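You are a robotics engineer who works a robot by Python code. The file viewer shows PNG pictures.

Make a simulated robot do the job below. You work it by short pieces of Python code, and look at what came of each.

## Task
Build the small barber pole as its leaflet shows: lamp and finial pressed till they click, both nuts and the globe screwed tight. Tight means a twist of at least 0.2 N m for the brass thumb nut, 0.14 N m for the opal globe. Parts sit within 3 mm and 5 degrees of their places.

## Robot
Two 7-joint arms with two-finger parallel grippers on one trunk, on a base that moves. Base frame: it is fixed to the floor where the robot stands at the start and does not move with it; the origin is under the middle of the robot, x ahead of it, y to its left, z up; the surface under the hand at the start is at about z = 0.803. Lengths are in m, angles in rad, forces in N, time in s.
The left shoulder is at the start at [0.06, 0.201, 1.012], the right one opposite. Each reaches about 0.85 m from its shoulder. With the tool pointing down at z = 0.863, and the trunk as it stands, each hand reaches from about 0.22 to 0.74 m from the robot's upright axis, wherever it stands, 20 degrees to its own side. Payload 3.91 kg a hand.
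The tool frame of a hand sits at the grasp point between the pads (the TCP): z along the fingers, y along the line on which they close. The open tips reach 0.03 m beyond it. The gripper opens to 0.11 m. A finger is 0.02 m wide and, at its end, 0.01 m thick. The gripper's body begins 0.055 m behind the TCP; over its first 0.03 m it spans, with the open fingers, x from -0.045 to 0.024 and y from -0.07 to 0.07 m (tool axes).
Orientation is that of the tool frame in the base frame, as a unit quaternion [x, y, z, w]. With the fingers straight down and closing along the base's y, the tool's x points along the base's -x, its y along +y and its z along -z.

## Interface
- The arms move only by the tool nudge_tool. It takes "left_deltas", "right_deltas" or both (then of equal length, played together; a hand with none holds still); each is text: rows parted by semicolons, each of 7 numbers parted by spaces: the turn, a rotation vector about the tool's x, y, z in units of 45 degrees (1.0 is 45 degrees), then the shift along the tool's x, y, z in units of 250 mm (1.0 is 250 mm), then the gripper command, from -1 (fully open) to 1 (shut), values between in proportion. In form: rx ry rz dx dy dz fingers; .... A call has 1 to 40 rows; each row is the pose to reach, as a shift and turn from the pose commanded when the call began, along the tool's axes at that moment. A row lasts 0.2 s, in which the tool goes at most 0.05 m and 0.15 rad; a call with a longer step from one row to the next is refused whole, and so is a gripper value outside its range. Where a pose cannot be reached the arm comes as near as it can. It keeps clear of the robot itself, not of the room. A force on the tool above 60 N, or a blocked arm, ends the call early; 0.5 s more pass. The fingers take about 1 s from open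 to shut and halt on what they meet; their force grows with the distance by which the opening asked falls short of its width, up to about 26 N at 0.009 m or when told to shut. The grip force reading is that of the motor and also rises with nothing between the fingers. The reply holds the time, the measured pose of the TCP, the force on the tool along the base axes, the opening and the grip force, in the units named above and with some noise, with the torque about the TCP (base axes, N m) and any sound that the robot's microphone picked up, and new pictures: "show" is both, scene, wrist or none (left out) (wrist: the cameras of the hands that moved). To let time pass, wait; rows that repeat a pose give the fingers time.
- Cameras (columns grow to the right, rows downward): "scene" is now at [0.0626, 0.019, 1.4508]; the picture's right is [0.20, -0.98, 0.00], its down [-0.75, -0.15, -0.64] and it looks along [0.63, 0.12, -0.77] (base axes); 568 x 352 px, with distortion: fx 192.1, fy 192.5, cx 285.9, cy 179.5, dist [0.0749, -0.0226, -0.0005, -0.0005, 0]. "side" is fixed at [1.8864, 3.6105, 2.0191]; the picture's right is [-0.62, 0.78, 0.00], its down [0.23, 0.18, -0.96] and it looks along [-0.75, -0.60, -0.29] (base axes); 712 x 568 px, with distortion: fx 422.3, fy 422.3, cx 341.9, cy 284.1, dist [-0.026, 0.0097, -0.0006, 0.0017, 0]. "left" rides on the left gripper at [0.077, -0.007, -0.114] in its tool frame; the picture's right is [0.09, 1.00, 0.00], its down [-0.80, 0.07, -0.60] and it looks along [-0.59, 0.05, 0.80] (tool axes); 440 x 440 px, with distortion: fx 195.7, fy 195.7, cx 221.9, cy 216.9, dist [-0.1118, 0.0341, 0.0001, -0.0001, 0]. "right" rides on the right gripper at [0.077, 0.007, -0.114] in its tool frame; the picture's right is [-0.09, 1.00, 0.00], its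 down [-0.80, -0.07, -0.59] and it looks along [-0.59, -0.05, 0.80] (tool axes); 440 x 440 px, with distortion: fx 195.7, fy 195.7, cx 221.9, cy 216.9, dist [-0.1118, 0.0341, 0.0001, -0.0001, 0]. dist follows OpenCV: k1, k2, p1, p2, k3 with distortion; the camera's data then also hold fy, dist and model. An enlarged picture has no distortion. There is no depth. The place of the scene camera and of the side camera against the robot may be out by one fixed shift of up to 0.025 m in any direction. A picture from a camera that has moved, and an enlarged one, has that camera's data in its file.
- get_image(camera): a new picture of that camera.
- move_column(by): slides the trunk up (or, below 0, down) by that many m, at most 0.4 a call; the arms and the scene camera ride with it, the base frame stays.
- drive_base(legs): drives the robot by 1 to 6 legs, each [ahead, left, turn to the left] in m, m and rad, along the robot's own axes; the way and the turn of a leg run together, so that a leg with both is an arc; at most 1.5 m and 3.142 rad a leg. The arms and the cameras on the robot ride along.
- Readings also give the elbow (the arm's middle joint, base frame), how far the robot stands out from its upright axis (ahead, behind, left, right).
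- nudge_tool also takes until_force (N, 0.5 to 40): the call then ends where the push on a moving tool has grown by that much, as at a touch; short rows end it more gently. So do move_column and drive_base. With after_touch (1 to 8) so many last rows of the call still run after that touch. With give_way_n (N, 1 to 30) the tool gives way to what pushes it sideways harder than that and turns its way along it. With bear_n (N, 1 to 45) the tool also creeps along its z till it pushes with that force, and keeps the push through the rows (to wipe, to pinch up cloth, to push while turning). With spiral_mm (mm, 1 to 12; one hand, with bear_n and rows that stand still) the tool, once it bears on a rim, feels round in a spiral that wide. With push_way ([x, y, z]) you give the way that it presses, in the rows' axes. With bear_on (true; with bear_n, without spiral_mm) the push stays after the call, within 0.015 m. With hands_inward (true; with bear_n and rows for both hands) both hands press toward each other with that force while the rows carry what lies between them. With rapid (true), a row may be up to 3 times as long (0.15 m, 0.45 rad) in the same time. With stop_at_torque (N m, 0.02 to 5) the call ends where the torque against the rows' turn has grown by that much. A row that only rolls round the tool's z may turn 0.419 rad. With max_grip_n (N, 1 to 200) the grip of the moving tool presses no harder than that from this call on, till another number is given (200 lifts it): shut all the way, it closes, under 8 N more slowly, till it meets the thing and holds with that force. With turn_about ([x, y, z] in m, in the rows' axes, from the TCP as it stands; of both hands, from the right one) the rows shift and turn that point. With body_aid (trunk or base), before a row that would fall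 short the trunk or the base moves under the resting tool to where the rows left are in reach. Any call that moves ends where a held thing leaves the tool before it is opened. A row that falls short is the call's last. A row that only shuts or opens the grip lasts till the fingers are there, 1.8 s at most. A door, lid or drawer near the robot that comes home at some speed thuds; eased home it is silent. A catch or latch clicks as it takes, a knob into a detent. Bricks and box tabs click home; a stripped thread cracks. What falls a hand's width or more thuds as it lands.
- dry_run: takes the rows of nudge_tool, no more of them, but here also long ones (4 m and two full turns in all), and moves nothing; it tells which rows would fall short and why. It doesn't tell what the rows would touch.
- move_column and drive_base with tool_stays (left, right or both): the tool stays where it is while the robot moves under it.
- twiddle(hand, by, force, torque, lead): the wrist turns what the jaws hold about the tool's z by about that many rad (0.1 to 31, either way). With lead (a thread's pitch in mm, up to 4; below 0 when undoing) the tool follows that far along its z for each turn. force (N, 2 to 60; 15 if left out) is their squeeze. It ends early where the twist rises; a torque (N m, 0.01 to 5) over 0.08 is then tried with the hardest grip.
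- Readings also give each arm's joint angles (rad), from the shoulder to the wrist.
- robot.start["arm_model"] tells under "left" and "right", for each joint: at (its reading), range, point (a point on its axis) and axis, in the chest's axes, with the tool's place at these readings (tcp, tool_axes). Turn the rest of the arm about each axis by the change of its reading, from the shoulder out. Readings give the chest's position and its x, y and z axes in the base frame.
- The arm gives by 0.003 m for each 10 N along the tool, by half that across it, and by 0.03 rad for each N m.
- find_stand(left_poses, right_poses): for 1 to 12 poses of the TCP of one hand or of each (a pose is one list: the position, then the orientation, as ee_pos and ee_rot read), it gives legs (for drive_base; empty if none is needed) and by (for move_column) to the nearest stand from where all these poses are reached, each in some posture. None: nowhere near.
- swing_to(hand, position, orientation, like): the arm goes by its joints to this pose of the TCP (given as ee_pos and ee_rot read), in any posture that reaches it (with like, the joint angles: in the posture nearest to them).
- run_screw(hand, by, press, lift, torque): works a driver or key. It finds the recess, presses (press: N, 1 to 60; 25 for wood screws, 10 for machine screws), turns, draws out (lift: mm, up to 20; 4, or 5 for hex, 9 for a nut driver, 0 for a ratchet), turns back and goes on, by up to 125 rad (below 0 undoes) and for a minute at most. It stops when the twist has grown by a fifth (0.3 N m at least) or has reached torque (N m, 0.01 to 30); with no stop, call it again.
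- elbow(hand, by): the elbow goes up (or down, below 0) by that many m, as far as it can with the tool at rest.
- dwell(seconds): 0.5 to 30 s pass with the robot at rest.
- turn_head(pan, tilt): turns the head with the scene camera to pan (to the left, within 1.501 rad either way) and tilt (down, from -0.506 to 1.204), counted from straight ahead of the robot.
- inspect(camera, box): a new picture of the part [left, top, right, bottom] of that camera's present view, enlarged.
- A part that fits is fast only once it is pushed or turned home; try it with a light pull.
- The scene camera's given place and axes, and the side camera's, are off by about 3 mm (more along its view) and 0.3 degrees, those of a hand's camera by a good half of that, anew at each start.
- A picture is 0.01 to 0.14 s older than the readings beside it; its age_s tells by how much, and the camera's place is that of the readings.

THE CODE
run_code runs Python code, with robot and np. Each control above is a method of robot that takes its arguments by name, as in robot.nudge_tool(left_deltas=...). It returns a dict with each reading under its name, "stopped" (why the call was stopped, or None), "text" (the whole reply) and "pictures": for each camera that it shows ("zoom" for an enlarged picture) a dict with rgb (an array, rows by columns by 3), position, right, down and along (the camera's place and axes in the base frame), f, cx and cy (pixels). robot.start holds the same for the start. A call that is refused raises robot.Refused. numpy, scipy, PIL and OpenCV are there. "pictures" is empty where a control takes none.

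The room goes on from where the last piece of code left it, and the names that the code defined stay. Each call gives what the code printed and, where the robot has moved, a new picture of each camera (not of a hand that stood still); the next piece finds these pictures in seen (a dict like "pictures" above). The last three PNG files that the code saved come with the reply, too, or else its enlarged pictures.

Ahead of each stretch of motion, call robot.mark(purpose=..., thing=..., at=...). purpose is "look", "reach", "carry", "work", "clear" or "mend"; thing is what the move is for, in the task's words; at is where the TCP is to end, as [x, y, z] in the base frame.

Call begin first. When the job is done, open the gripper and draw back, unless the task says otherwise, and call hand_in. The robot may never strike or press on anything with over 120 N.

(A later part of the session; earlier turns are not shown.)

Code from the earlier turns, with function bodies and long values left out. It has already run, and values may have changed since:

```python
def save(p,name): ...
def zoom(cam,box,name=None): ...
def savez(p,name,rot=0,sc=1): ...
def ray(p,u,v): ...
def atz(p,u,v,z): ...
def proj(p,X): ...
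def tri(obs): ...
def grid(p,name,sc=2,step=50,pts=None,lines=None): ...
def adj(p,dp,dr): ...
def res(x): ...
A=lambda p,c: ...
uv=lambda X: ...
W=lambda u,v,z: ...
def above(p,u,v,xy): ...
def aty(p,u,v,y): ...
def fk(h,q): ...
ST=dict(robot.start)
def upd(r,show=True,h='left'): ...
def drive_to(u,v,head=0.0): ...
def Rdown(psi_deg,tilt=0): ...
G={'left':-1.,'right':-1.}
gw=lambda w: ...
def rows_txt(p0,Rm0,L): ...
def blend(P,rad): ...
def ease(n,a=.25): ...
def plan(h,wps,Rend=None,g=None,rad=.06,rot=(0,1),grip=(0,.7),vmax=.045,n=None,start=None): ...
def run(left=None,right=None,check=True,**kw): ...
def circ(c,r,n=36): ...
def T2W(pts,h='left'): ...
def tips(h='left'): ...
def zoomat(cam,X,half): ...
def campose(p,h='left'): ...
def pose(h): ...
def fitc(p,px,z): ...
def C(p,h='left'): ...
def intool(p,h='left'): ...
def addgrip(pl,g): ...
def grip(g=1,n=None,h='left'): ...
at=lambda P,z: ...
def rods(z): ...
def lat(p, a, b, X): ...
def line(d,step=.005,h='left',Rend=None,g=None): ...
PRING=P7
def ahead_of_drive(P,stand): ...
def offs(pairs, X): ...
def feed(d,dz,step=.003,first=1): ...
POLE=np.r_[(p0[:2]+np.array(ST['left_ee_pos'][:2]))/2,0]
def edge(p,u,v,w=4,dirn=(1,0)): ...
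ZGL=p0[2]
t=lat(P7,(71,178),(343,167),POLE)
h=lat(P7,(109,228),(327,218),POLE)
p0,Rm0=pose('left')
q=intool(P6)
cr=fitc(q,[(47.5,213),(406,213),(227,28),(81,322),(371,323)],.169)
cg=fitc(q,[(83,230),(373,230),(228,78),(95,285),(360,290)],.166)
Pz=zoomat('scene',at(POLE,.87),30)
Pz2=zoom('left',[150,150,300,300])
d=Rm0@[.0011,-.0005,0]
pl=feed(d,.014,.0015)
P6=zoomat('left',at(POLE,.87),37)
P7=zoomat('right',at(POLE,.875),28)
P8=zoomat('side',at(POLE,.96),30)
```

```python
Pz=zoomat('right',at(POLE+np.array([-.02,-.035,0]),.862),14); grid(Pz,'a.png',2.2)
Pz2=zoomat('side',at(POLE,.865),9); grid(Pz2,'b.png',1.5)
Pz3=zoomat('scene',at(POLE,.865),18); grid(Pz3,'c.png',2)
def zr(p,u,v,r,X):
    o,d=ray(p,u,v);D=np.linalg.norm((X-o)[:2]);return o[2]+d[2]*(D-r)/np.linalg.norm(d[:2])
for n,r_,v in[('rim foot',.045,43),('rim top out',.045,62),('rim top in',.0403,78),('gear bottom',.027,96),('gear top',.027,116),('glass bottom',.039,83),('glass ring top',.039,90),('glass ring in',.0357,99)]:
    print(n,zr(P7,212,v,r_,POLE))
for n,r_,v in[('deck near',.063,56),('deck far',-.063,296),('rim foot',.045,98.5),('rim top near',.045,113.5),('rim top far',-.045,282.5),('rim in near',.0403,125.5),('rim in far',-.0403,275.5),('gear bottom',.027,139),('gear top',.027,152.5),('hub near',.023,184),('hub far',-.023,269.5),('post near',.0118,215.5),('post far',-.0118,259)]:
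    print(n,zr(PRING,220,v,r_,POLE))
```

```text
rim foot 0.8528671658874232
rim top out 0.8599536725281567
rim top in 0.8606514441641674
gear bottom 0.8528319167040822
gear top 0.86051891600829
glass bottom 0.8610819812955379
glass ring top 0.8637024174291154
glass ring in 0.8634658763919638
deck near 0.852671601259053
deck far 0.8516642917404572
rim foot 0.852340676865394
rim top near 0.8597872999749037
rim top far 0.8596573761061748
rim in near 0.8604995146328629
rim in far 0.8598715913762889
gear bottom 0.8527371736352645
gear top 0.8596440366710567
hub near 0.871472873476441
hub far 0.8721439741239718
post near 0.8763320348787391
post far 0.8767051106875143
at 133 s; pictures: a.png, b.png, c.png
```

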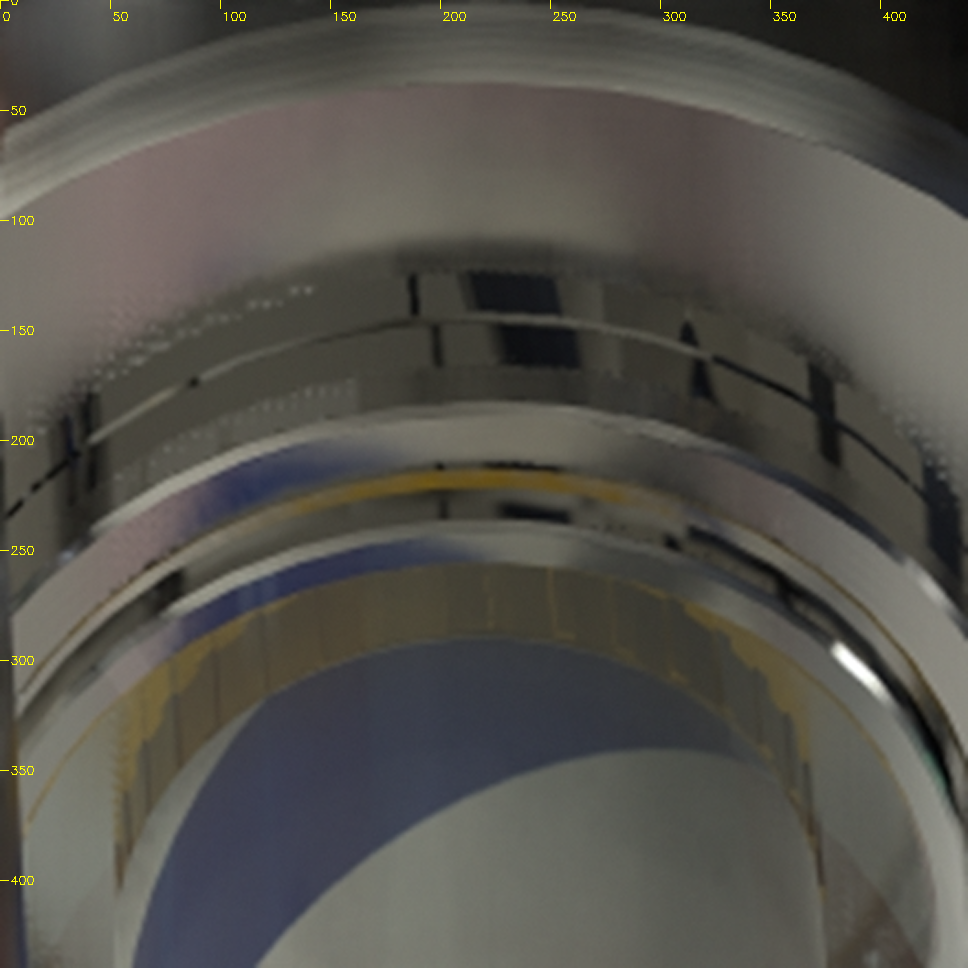

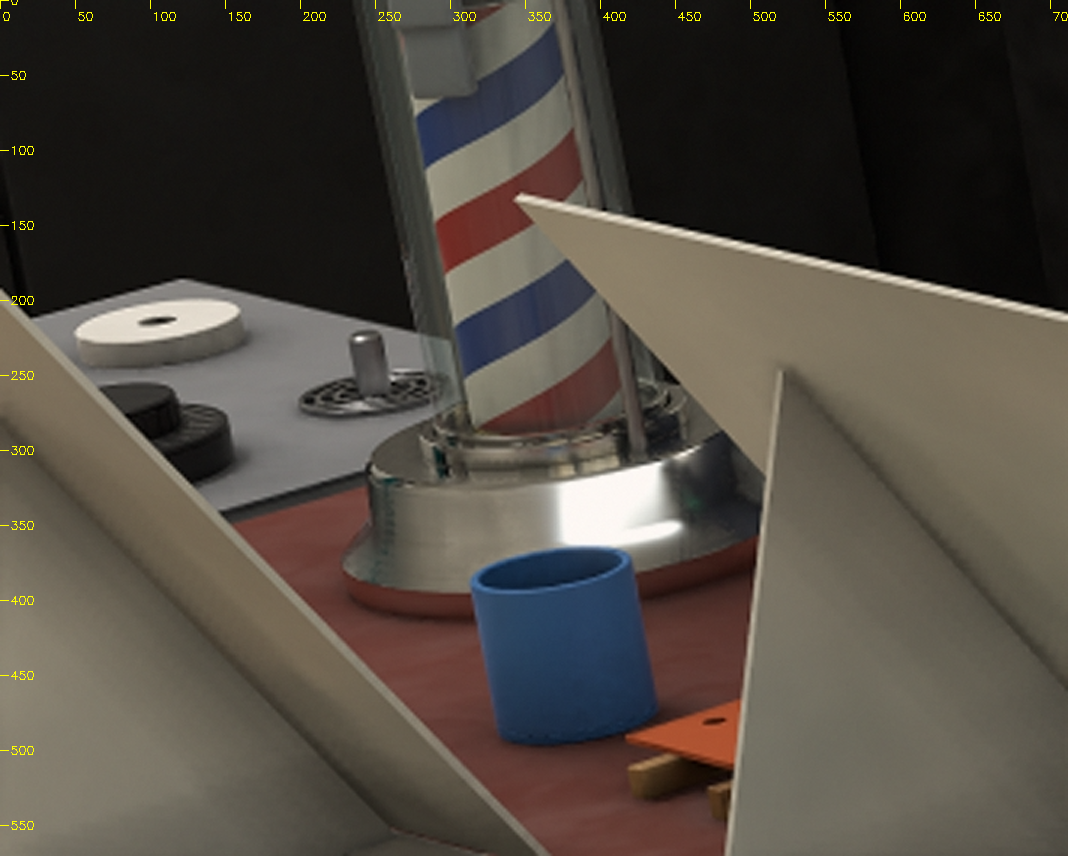

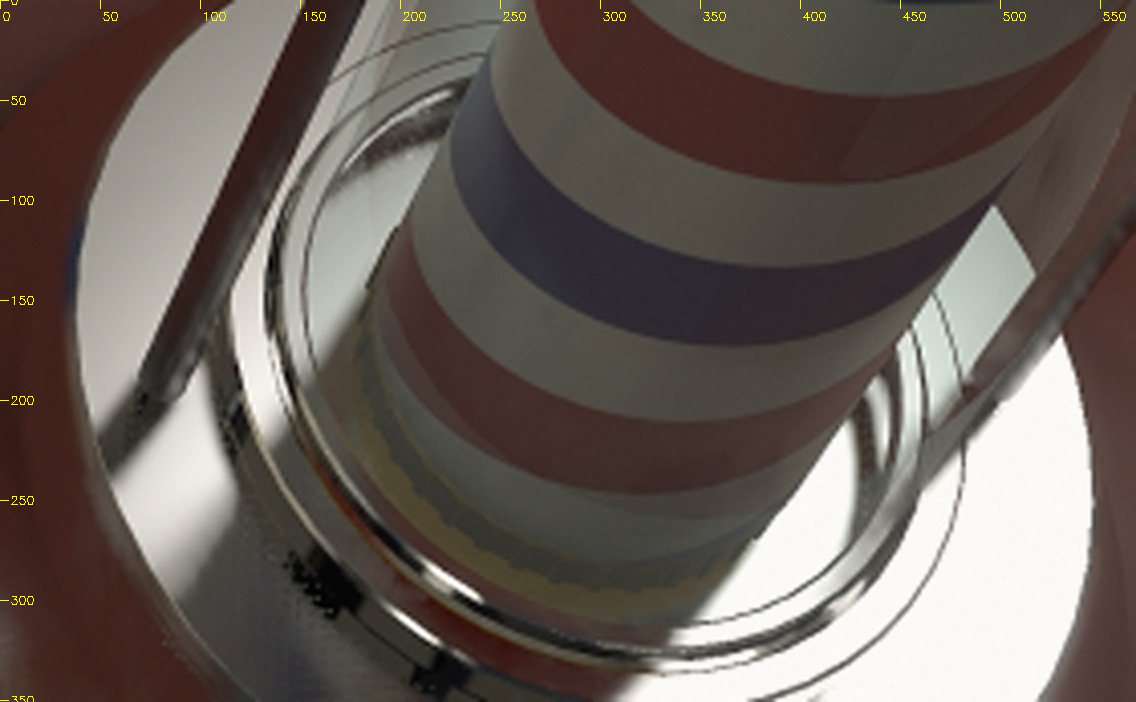

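```python
p0,Rm0=pose('left')
d=Rm0@[-.0002,-.0008,0];d[2]=0
pl=feed(d,.014,.0015);pl[2].insert(0,(pl[0]+d+[0,0,.0005],pl[1],G['left']))
r=run(pl,until_force=4)
print(pose('left')[0])
P6=zoomat('left',at(POLE,.87),37); grid(C(P6),'a.png')
P7=zoomat('right',at(POLE,.868),22); grid(P7,'b.png')
Pz3=zoomat('scene',at(POLE,.865),18); grid(Pz3,'c.png',2)
```

```text
t 135.3 stop stopped in row 10 (left hand): the force on the tool changed by as much as was asked; the commanded pose now lies on the row's line, as far along as the tool got uvz [ 0.4554 -0.3629  1.0237] F [1.6, 0.5, -0.6] T [0.13, -0.09, 0.03] w 0.0777 gf 15.6 chest z 1.1362 {"left joints allow a turn about the tool's z of": [3.665, -3.491], 'stopped in row 10 (left hand)': "the force on the tool changed by as much as was asked; the commanded pose now lies on the row's line, as far along as the tool got"}
[ 0.5155 -0.2726  1.024 ]
at 135 s; pictures: scene, left, side, a.png, b.png, c.png
```

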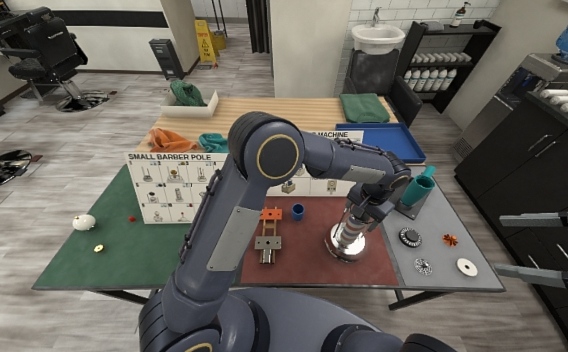

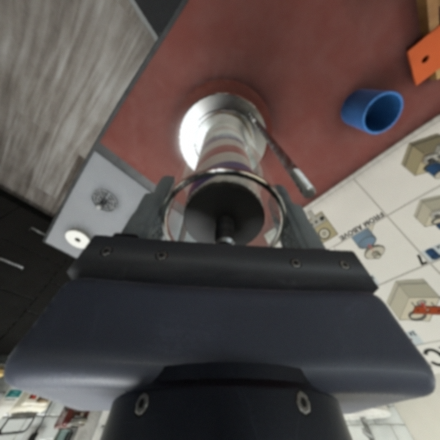

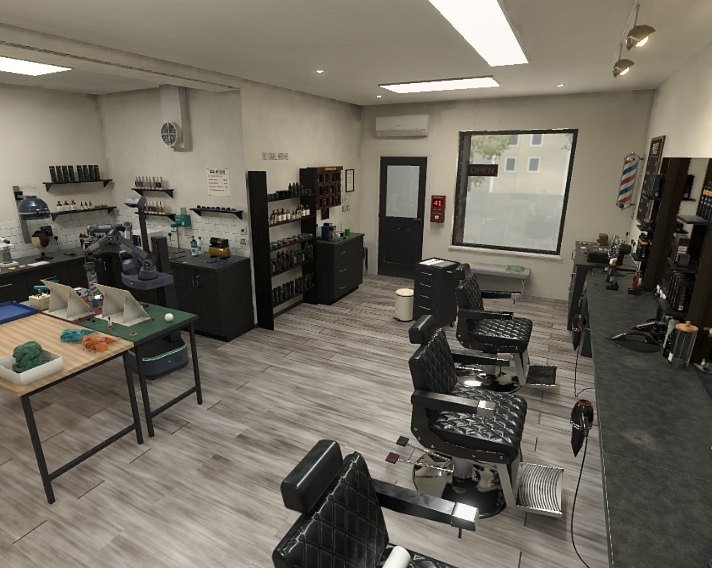

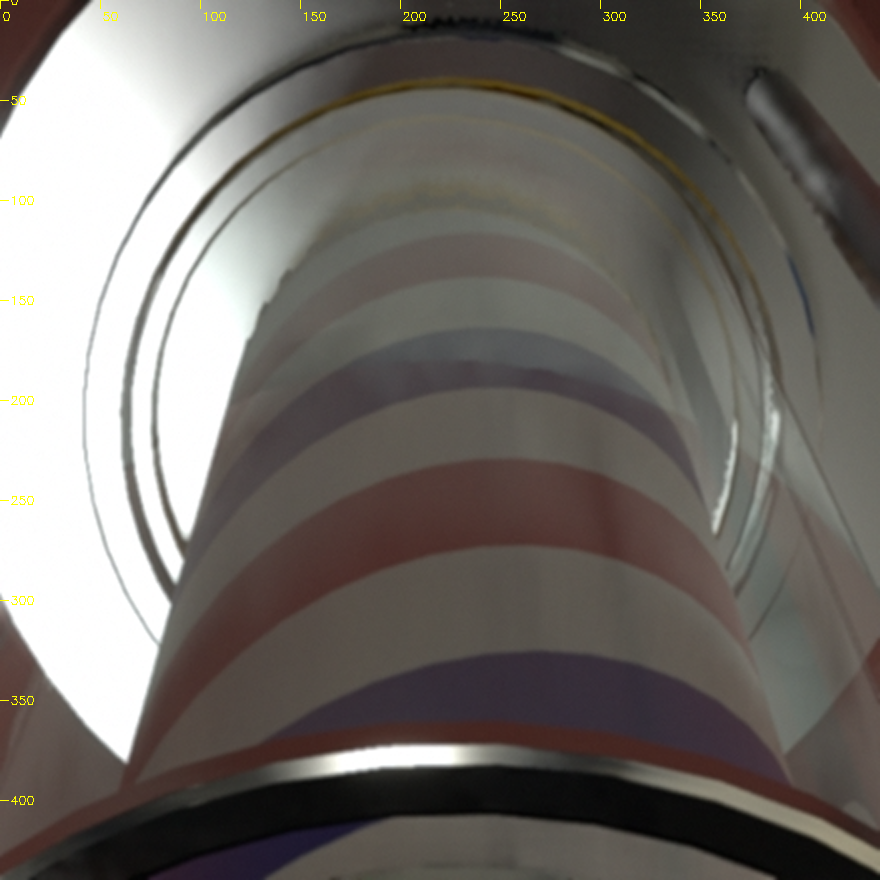

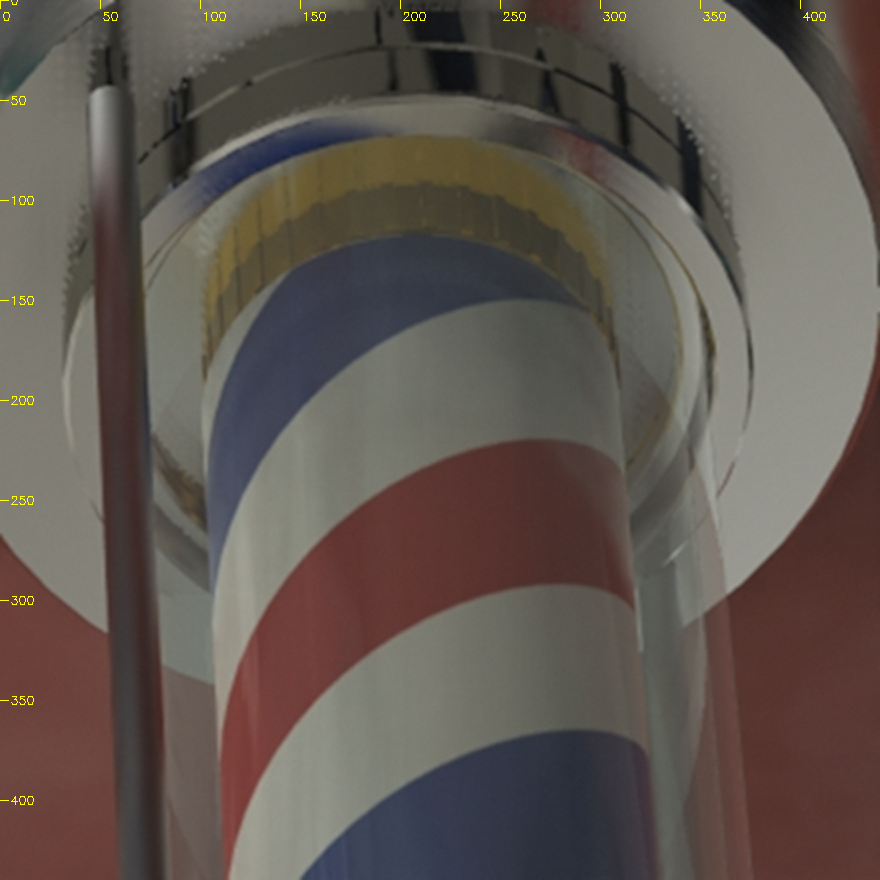

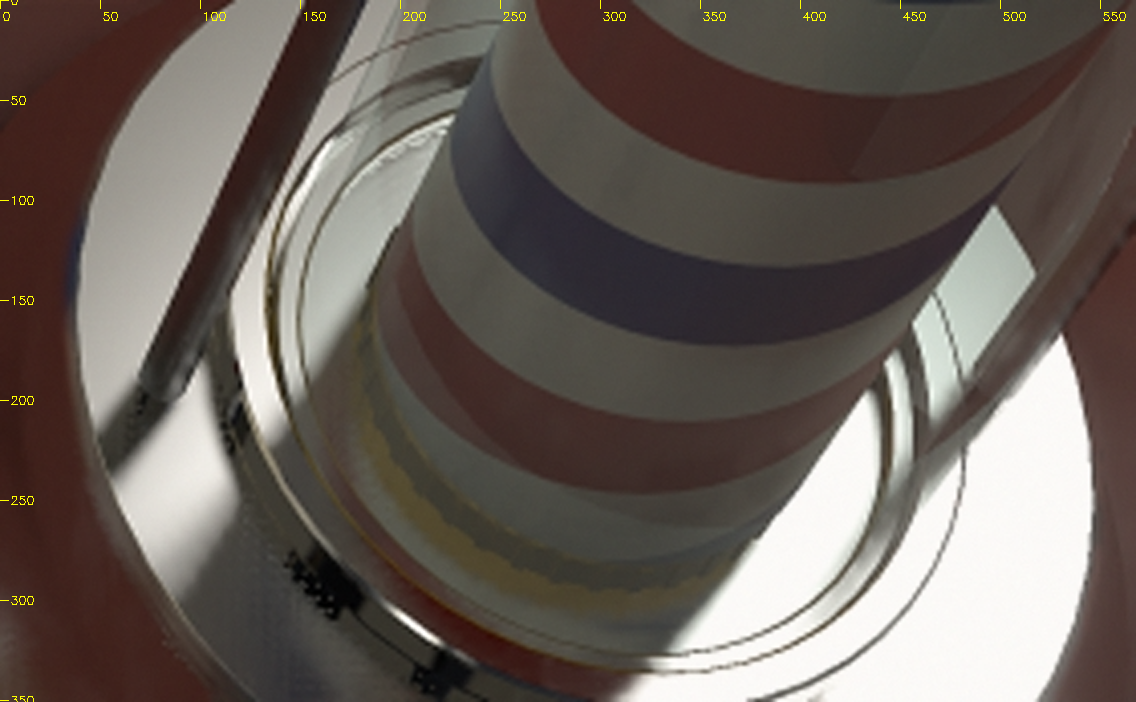

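```python
POLE=np.array([.5152,-.2718,0]);PLATE=np.array([.3762,.2756,.8315])
robot.mark(purpose='clear',thing='glass tube',at=at(POLE,1.14))
grip(gw(.10))
robot.mark(purpose='reach',thing='top plate',at=at(PLATE,.851))
p0,Rm0=pose('left')
r=run(plan('left',[at(p0,1.16),W(.43,-.1,1.14),at(PLATE,1.02),at(PLATE,.89)],Rdown(-69.8),g=gw(.052),rad=[.05,.15,.1],grip=(.28,.7),rot=(.3,.85)))
p0,Rm0=pose('left');print(p0)
P4=zoom('left',[140,85,305,250]); grid(intool(P4),'a.png',2.4,pts=np.r_[circ([0,0,p0[2]-.8315],.015,12),[[0,s*.052,p0[2]-.8185] for s in(-1,1)]])
PR_R=zoomat('right',at(POLE,1.045),30); grid(PR_R,'b.png',2.4)
PR_S=zoomat('scene',at(POLE,1.045),30); grid(PR_S,'c.png',2)
PR_Rw=zoomat('right',at(POLE,.96),62);PR_Sw=zoomat('scene',at(POLE,.97),55);PR_D=zoomat('side',at(POLE,1.04),20)
```

```text
t 136.2 stop None uvz [ 0.4552 -0.3632  1.024 ] F [-1.5, 0.6, 0.4] T [0.02, 0.0, 0.0] w 0.0993 gf 0.1 chest z 1.1362 {'left_mean force': [0.23, 0.08, -0.36], 'right_mean force': [0.14, -0.05, -0.1], "left joints allow a turn about the tool's z of": [3.665, -3.491]}
t 142.0 stop None uvz [0.422  0.2016 0.8872] F [0.0, 0.4, -0.4] T [0.01, 0.01, -0.01] w 0.0519 gf 0.0 chest z 1.1372 {"left joints allow a turn about the tool's z of": [2.094, -6.109]}
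[0.3778 0.2746 0.8875]
at 142 s; pictures: scene, left, side, a.png, b.png, c.png
```

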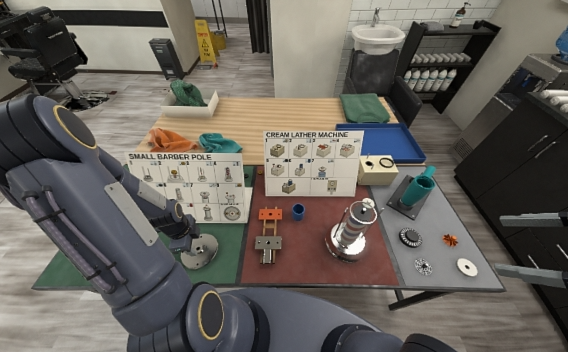

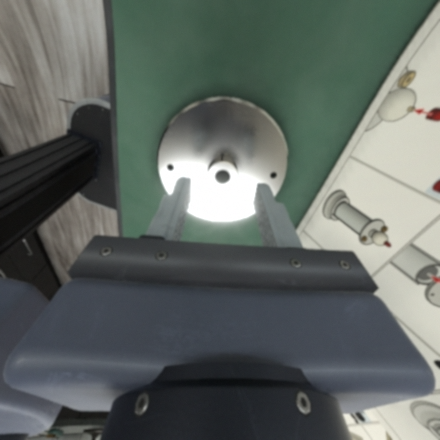

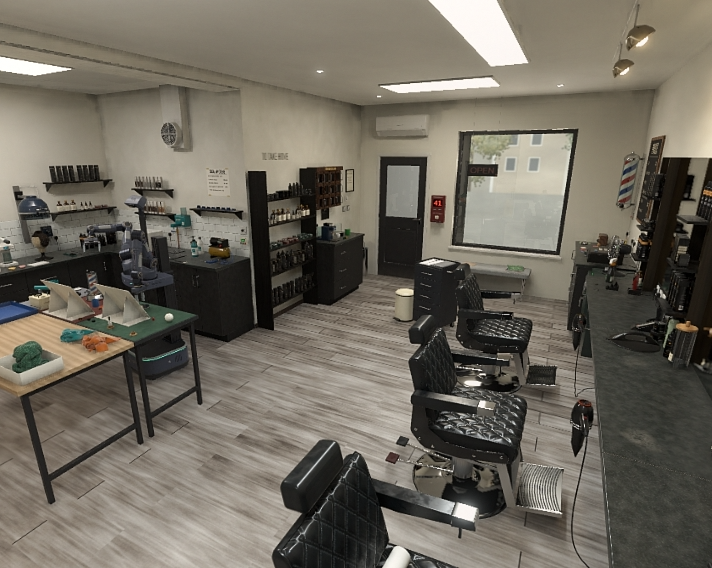

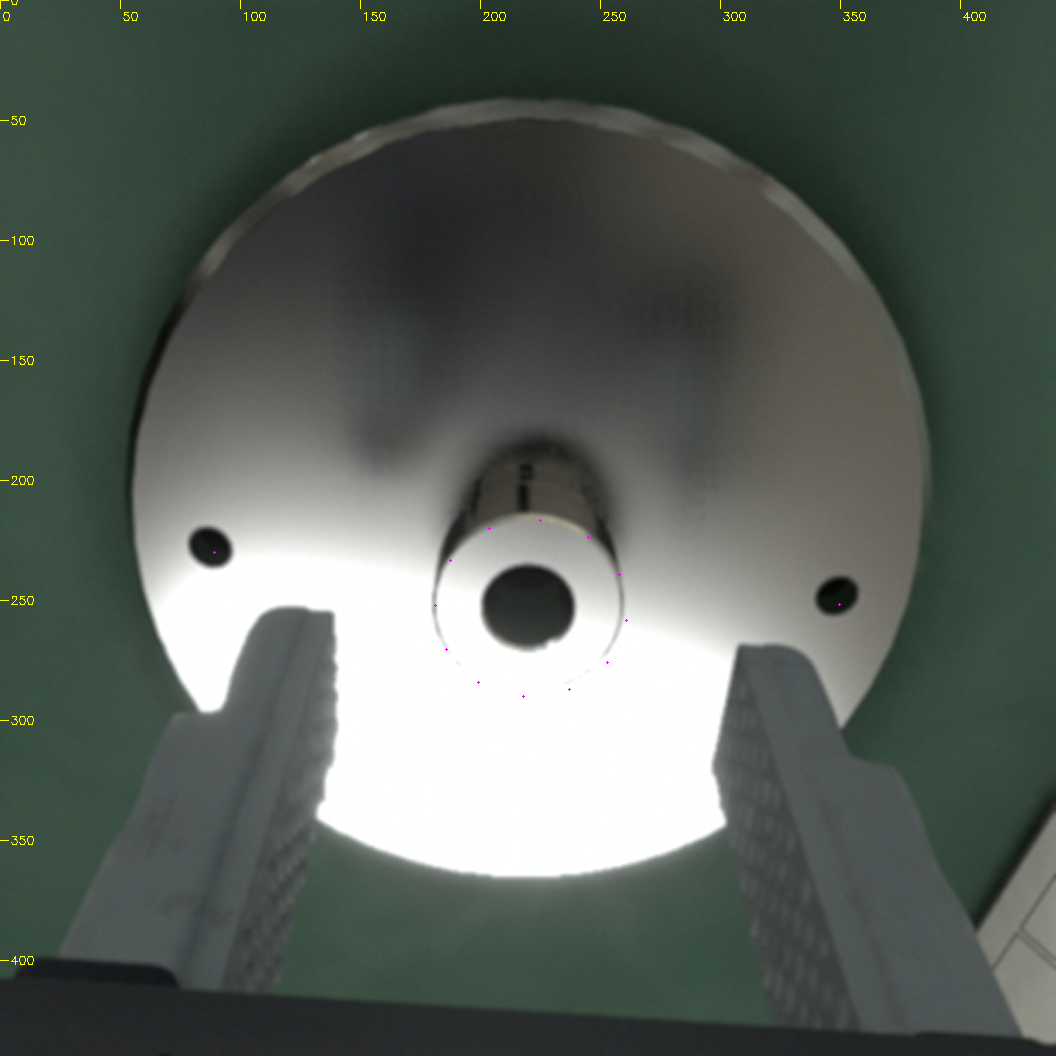

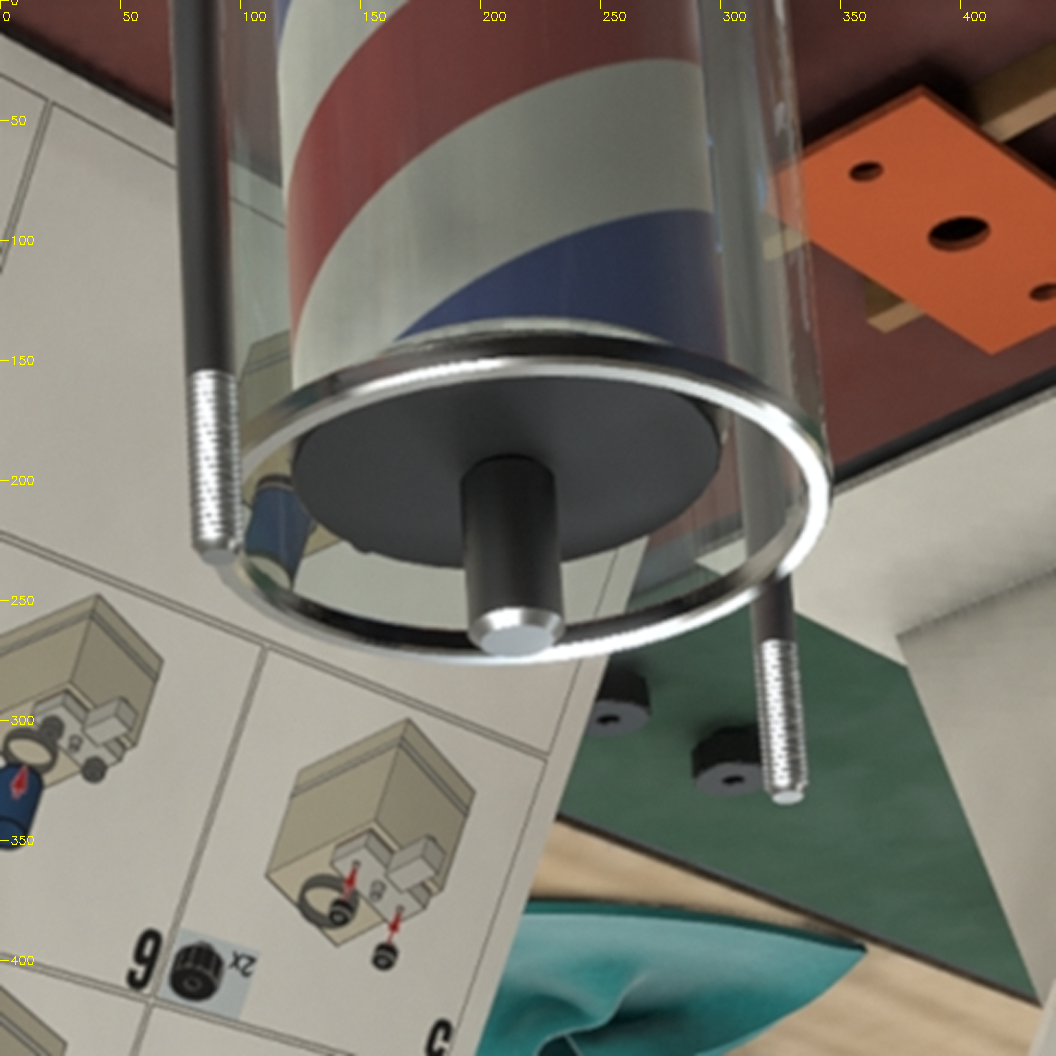

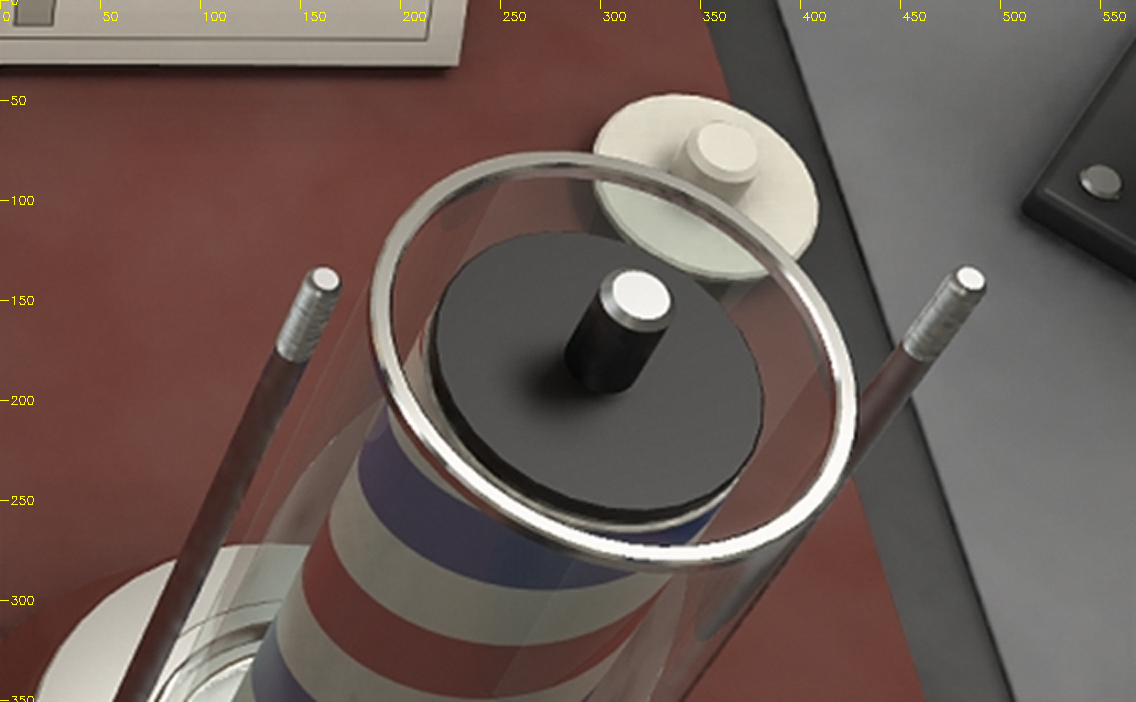

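```python
qs=A(PR_S,0)
RL,e1=tri([(PR_R,328,331.3),(qs,161.7,138.7)]);RR,e2=tri([(PR_R,90.5,231),(qs,484.7,138.3)]);PIN,e3=tri([(PR_R,214.7,266.5),(qs,320,147)])
print(uv(RL),e1,uv(RR),e2,uv(PIN),e3);print('mid',uv((RL+RR)/2),'len',np.linalg.norm(RL-RR),'dir',np.degrees(np.arctan2(*(RL-RR)[[1,0]])))
cg=fitc(qs,[(185,155),(280,75.5),(428.5,205),(335,282)],1.040);print('glass',uv(np.r_[cg[:2],0]),cg[2])
q=intool(P4);h1=atz(q,87.3,227.5,p0[2]-.8185);h2=atz(q,348.5,247.7,p0[2]-.8185);print(h1,h2,np.linalg.norm(h1-h2),atz(q,219.7,252.7,p0[2]-.8315))
print('hole r',fitc(q,[(78.2,226),(87,219),(96.5,229),(88,236)],p0[2]-.8185),'plate',fitc(q,[(55.5,205),(220,48.5),(385,205),(219,365.3)],p0[2]-.8185),'bore',fitc(q,[(200.3,252),(220,234.7),(239.3,253),(219,271)],p0[2]-.8315))
m=(h1+h2)/2;tgt=p0+Rm0@[m[0],m[1],0]
r=run(plan('left',[at(tgt,.8515)],Rdown(-69.8),vmax=.014))
assert abs(ST['left_force'][2])<2.5
grip(1,200);p0,Rm0=pose('left');ZPL=p0[2];print(p0,Rm0);RPL=Rm0
P4=zoom('left',[125,80,325,280]); grid(intool(P4),'a.png',2.4,pts=np.r_[circ([0,0,p0[2]-.8315],.015,12),[[0,s*.052,p0[2]-.8185] for s in(-1,1)]])
P5=zoomat('scene',at(PLATE,.83),30); grid(P5,'b.png',2)
```

```text
[ 0.4562 -0.3096  1.063 ] [0.0008 0.0008] [ 0.4569 -0.414   1.0632] [0.001 0.001] [ 0.4572 -0.3629  1.0569] [0.001 0.001]
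mid [ 0.4566 -0.3618  1.0631] len 0.10446179285578706 dir 101.0086016144811
glass [ 0.4558 -0.3627  0.    ] 0.03925777004941752
[ 0.0009 -0.0525  0.069 ] [0.0015 0.0514 0.069 ] 0.1038604803782324 [ 0.0008 -0.0005  0.056 ]
hole r [ 0.0009 -0.0525  0.0035] plate [ 0.0012 -0.0003  0.064 ] bore [ 0.0006 -0.0005  0.0073]
t 143.1 stop None uvz [0.4214 0.2019 0.8513] F [-0.3, 0.1, -1.2] T [-0.02, 0.0, -0.01] w 0.0519 gf 0.1 chest z 1.1372 {"left joints allow a turn about the tool's z of": [2.269, -6.109]}
t 144.6 stop None uvz [0.4213 0.202  0.8513] F [-1.1, 0.1, -0.4] T [0.0, -0.03, 0.02] w 0.0295 gf 25.9 chest z 1.1372 {'left_mean force': [-0.06, 0.01, -0.01], 'right_mean force': [-0.08, 0.27, 0.05], "left joints allow a turn about the tool's z of": [2.269, -6.109]}
[0.3755 0.2772 0.8514] [[-0.3498  0.9368 -0.0014]
 [ 0.9368  0.3497 -0.0032]
 [-0.0025 -0.0024 -1.    ]]
at 145 s; pictures: scene, left, side, a.png, b.png
```

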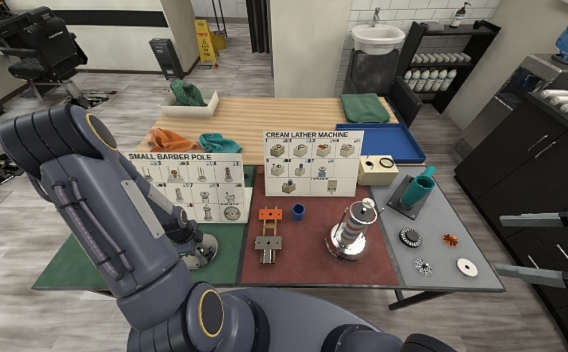

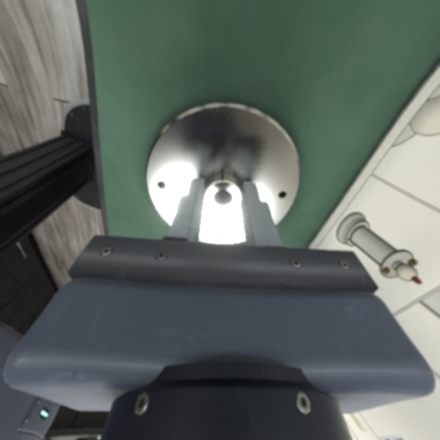

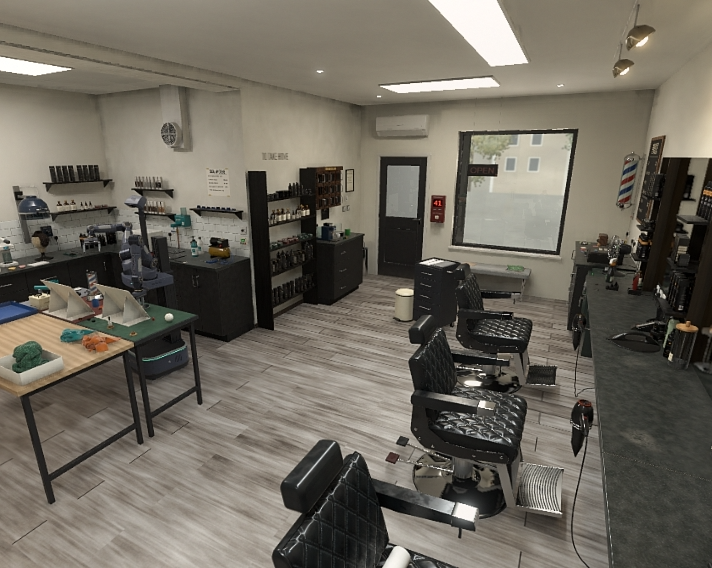

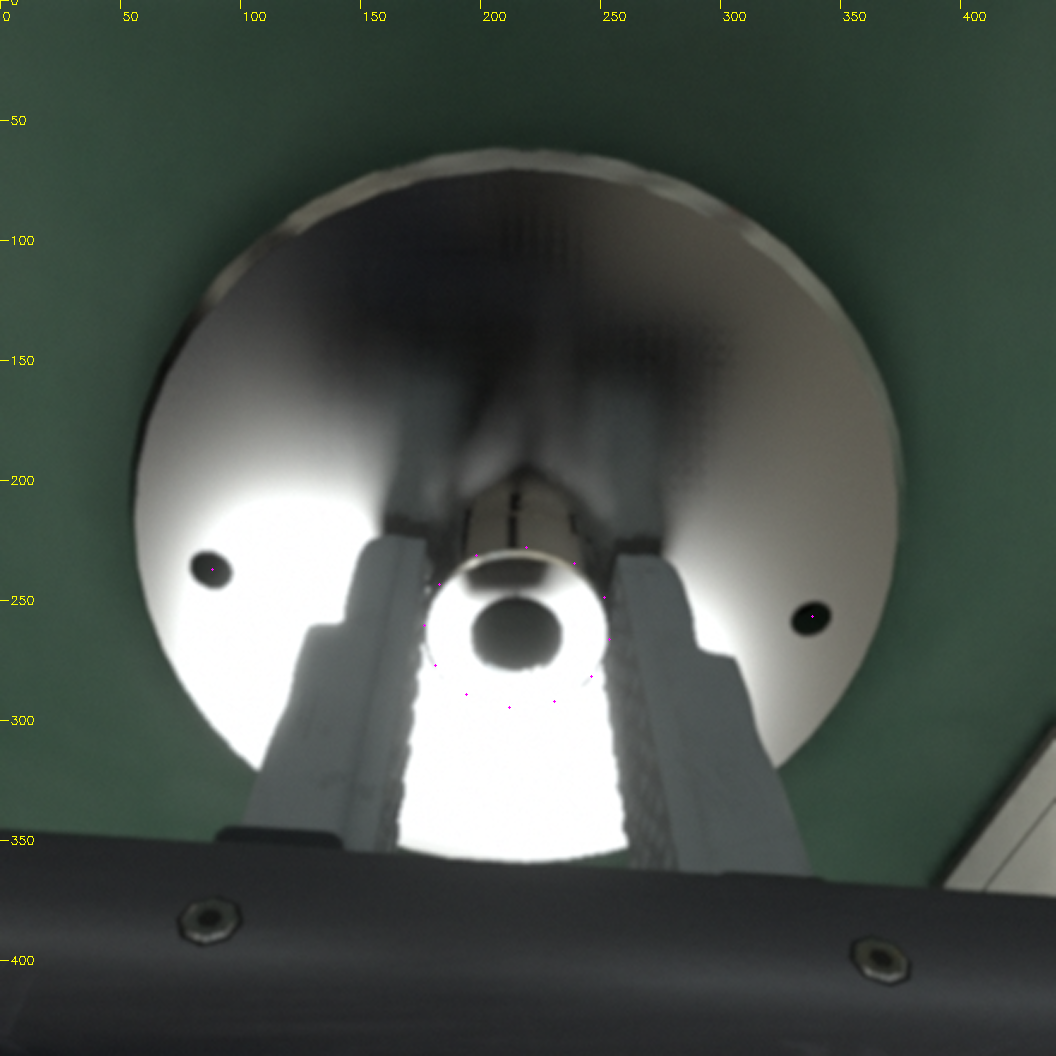

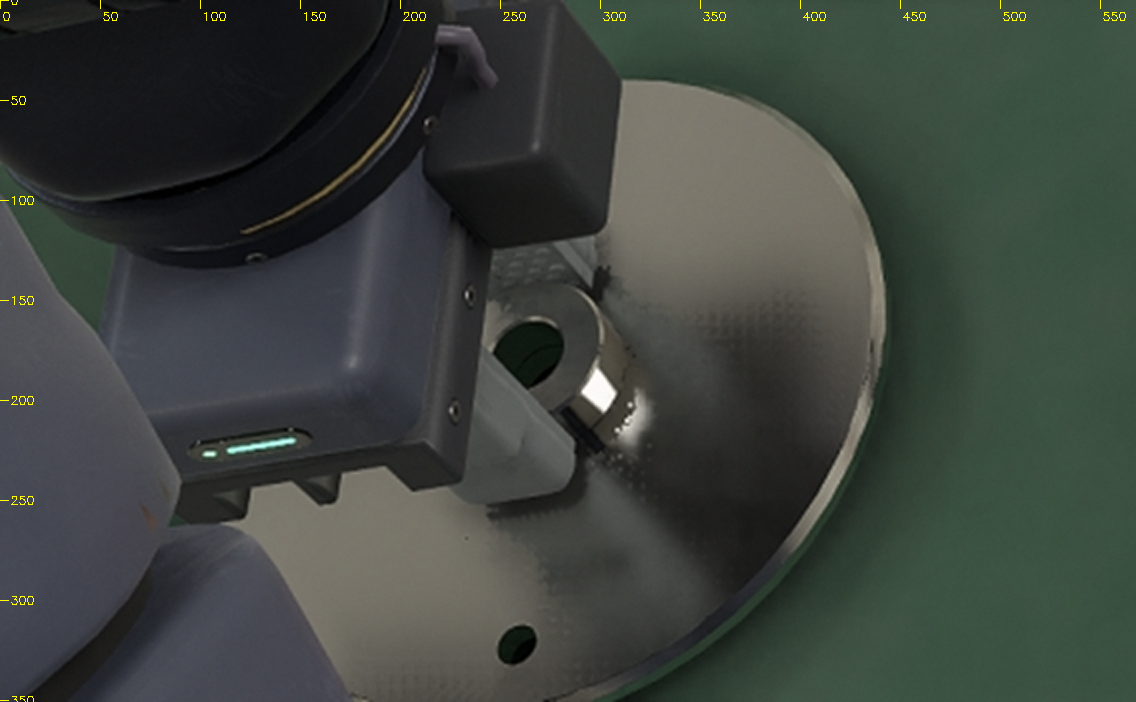

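```python
PPL0=P4;q=intool(P4);H1=atz(q,87.5,237,.033);H2=atz(q,337.5,257.5,.033);print(H1,H2,np.degrees(np.arctan2(H2[0]-H1[0],H2[1]-H1[1])))
robot.mark(purpose='carry',thing='top plate',at=at(POLE,1.08))
p0,Rm0=pose('left')
r=run(plan('left',[at(p0,1.02),W(.43,-.1,1.17),at(POLE,1.175),at(POLE,1.112)],Rdown(11),rad=[.1,.15,.045],rot=(.12,.8),vmax=.04))
print(pose('left'))
P6=zoom('left',[125,80,325,280]); grid(intool(P6),'a.png',2.2,pts=[H1,H2])
P7=zoomat('right',at(POLE,1.055),36); grid(P7,'b.png',2.4,pts=[RL,RR])
P9=zoomat('scene',at(POLE,1.055),34); grid(A(P9,0),'c.png',2,pts=[RL,RR])
```

```text
[-0.0001 -0.0522  0.033 ] [-0.0006  0.0519  0.033 ] -0.27144572920987287
t 151.0 stop None uvz [ 0.4559 -0.3654  1.1112] F [-0.2, 0.7, -1.8] T [0.01, -0.05, 0.0] w 0.0295 gf 26.0 chest z 1.137 {"left joints allow a turn about the tool's z of": [4.538, -2.618]}
(array([ 0.5166, -0.2747,  1.1108]), array([[-0.9824, -0.187 ,  0.0027],
       [-0.187 ,  0.9824,  0.0006],
       [-0.0028,  0.0001, -1.    ]]))
at 151 s; pictures: scene, left, side, a.png, b.png, c.png
```

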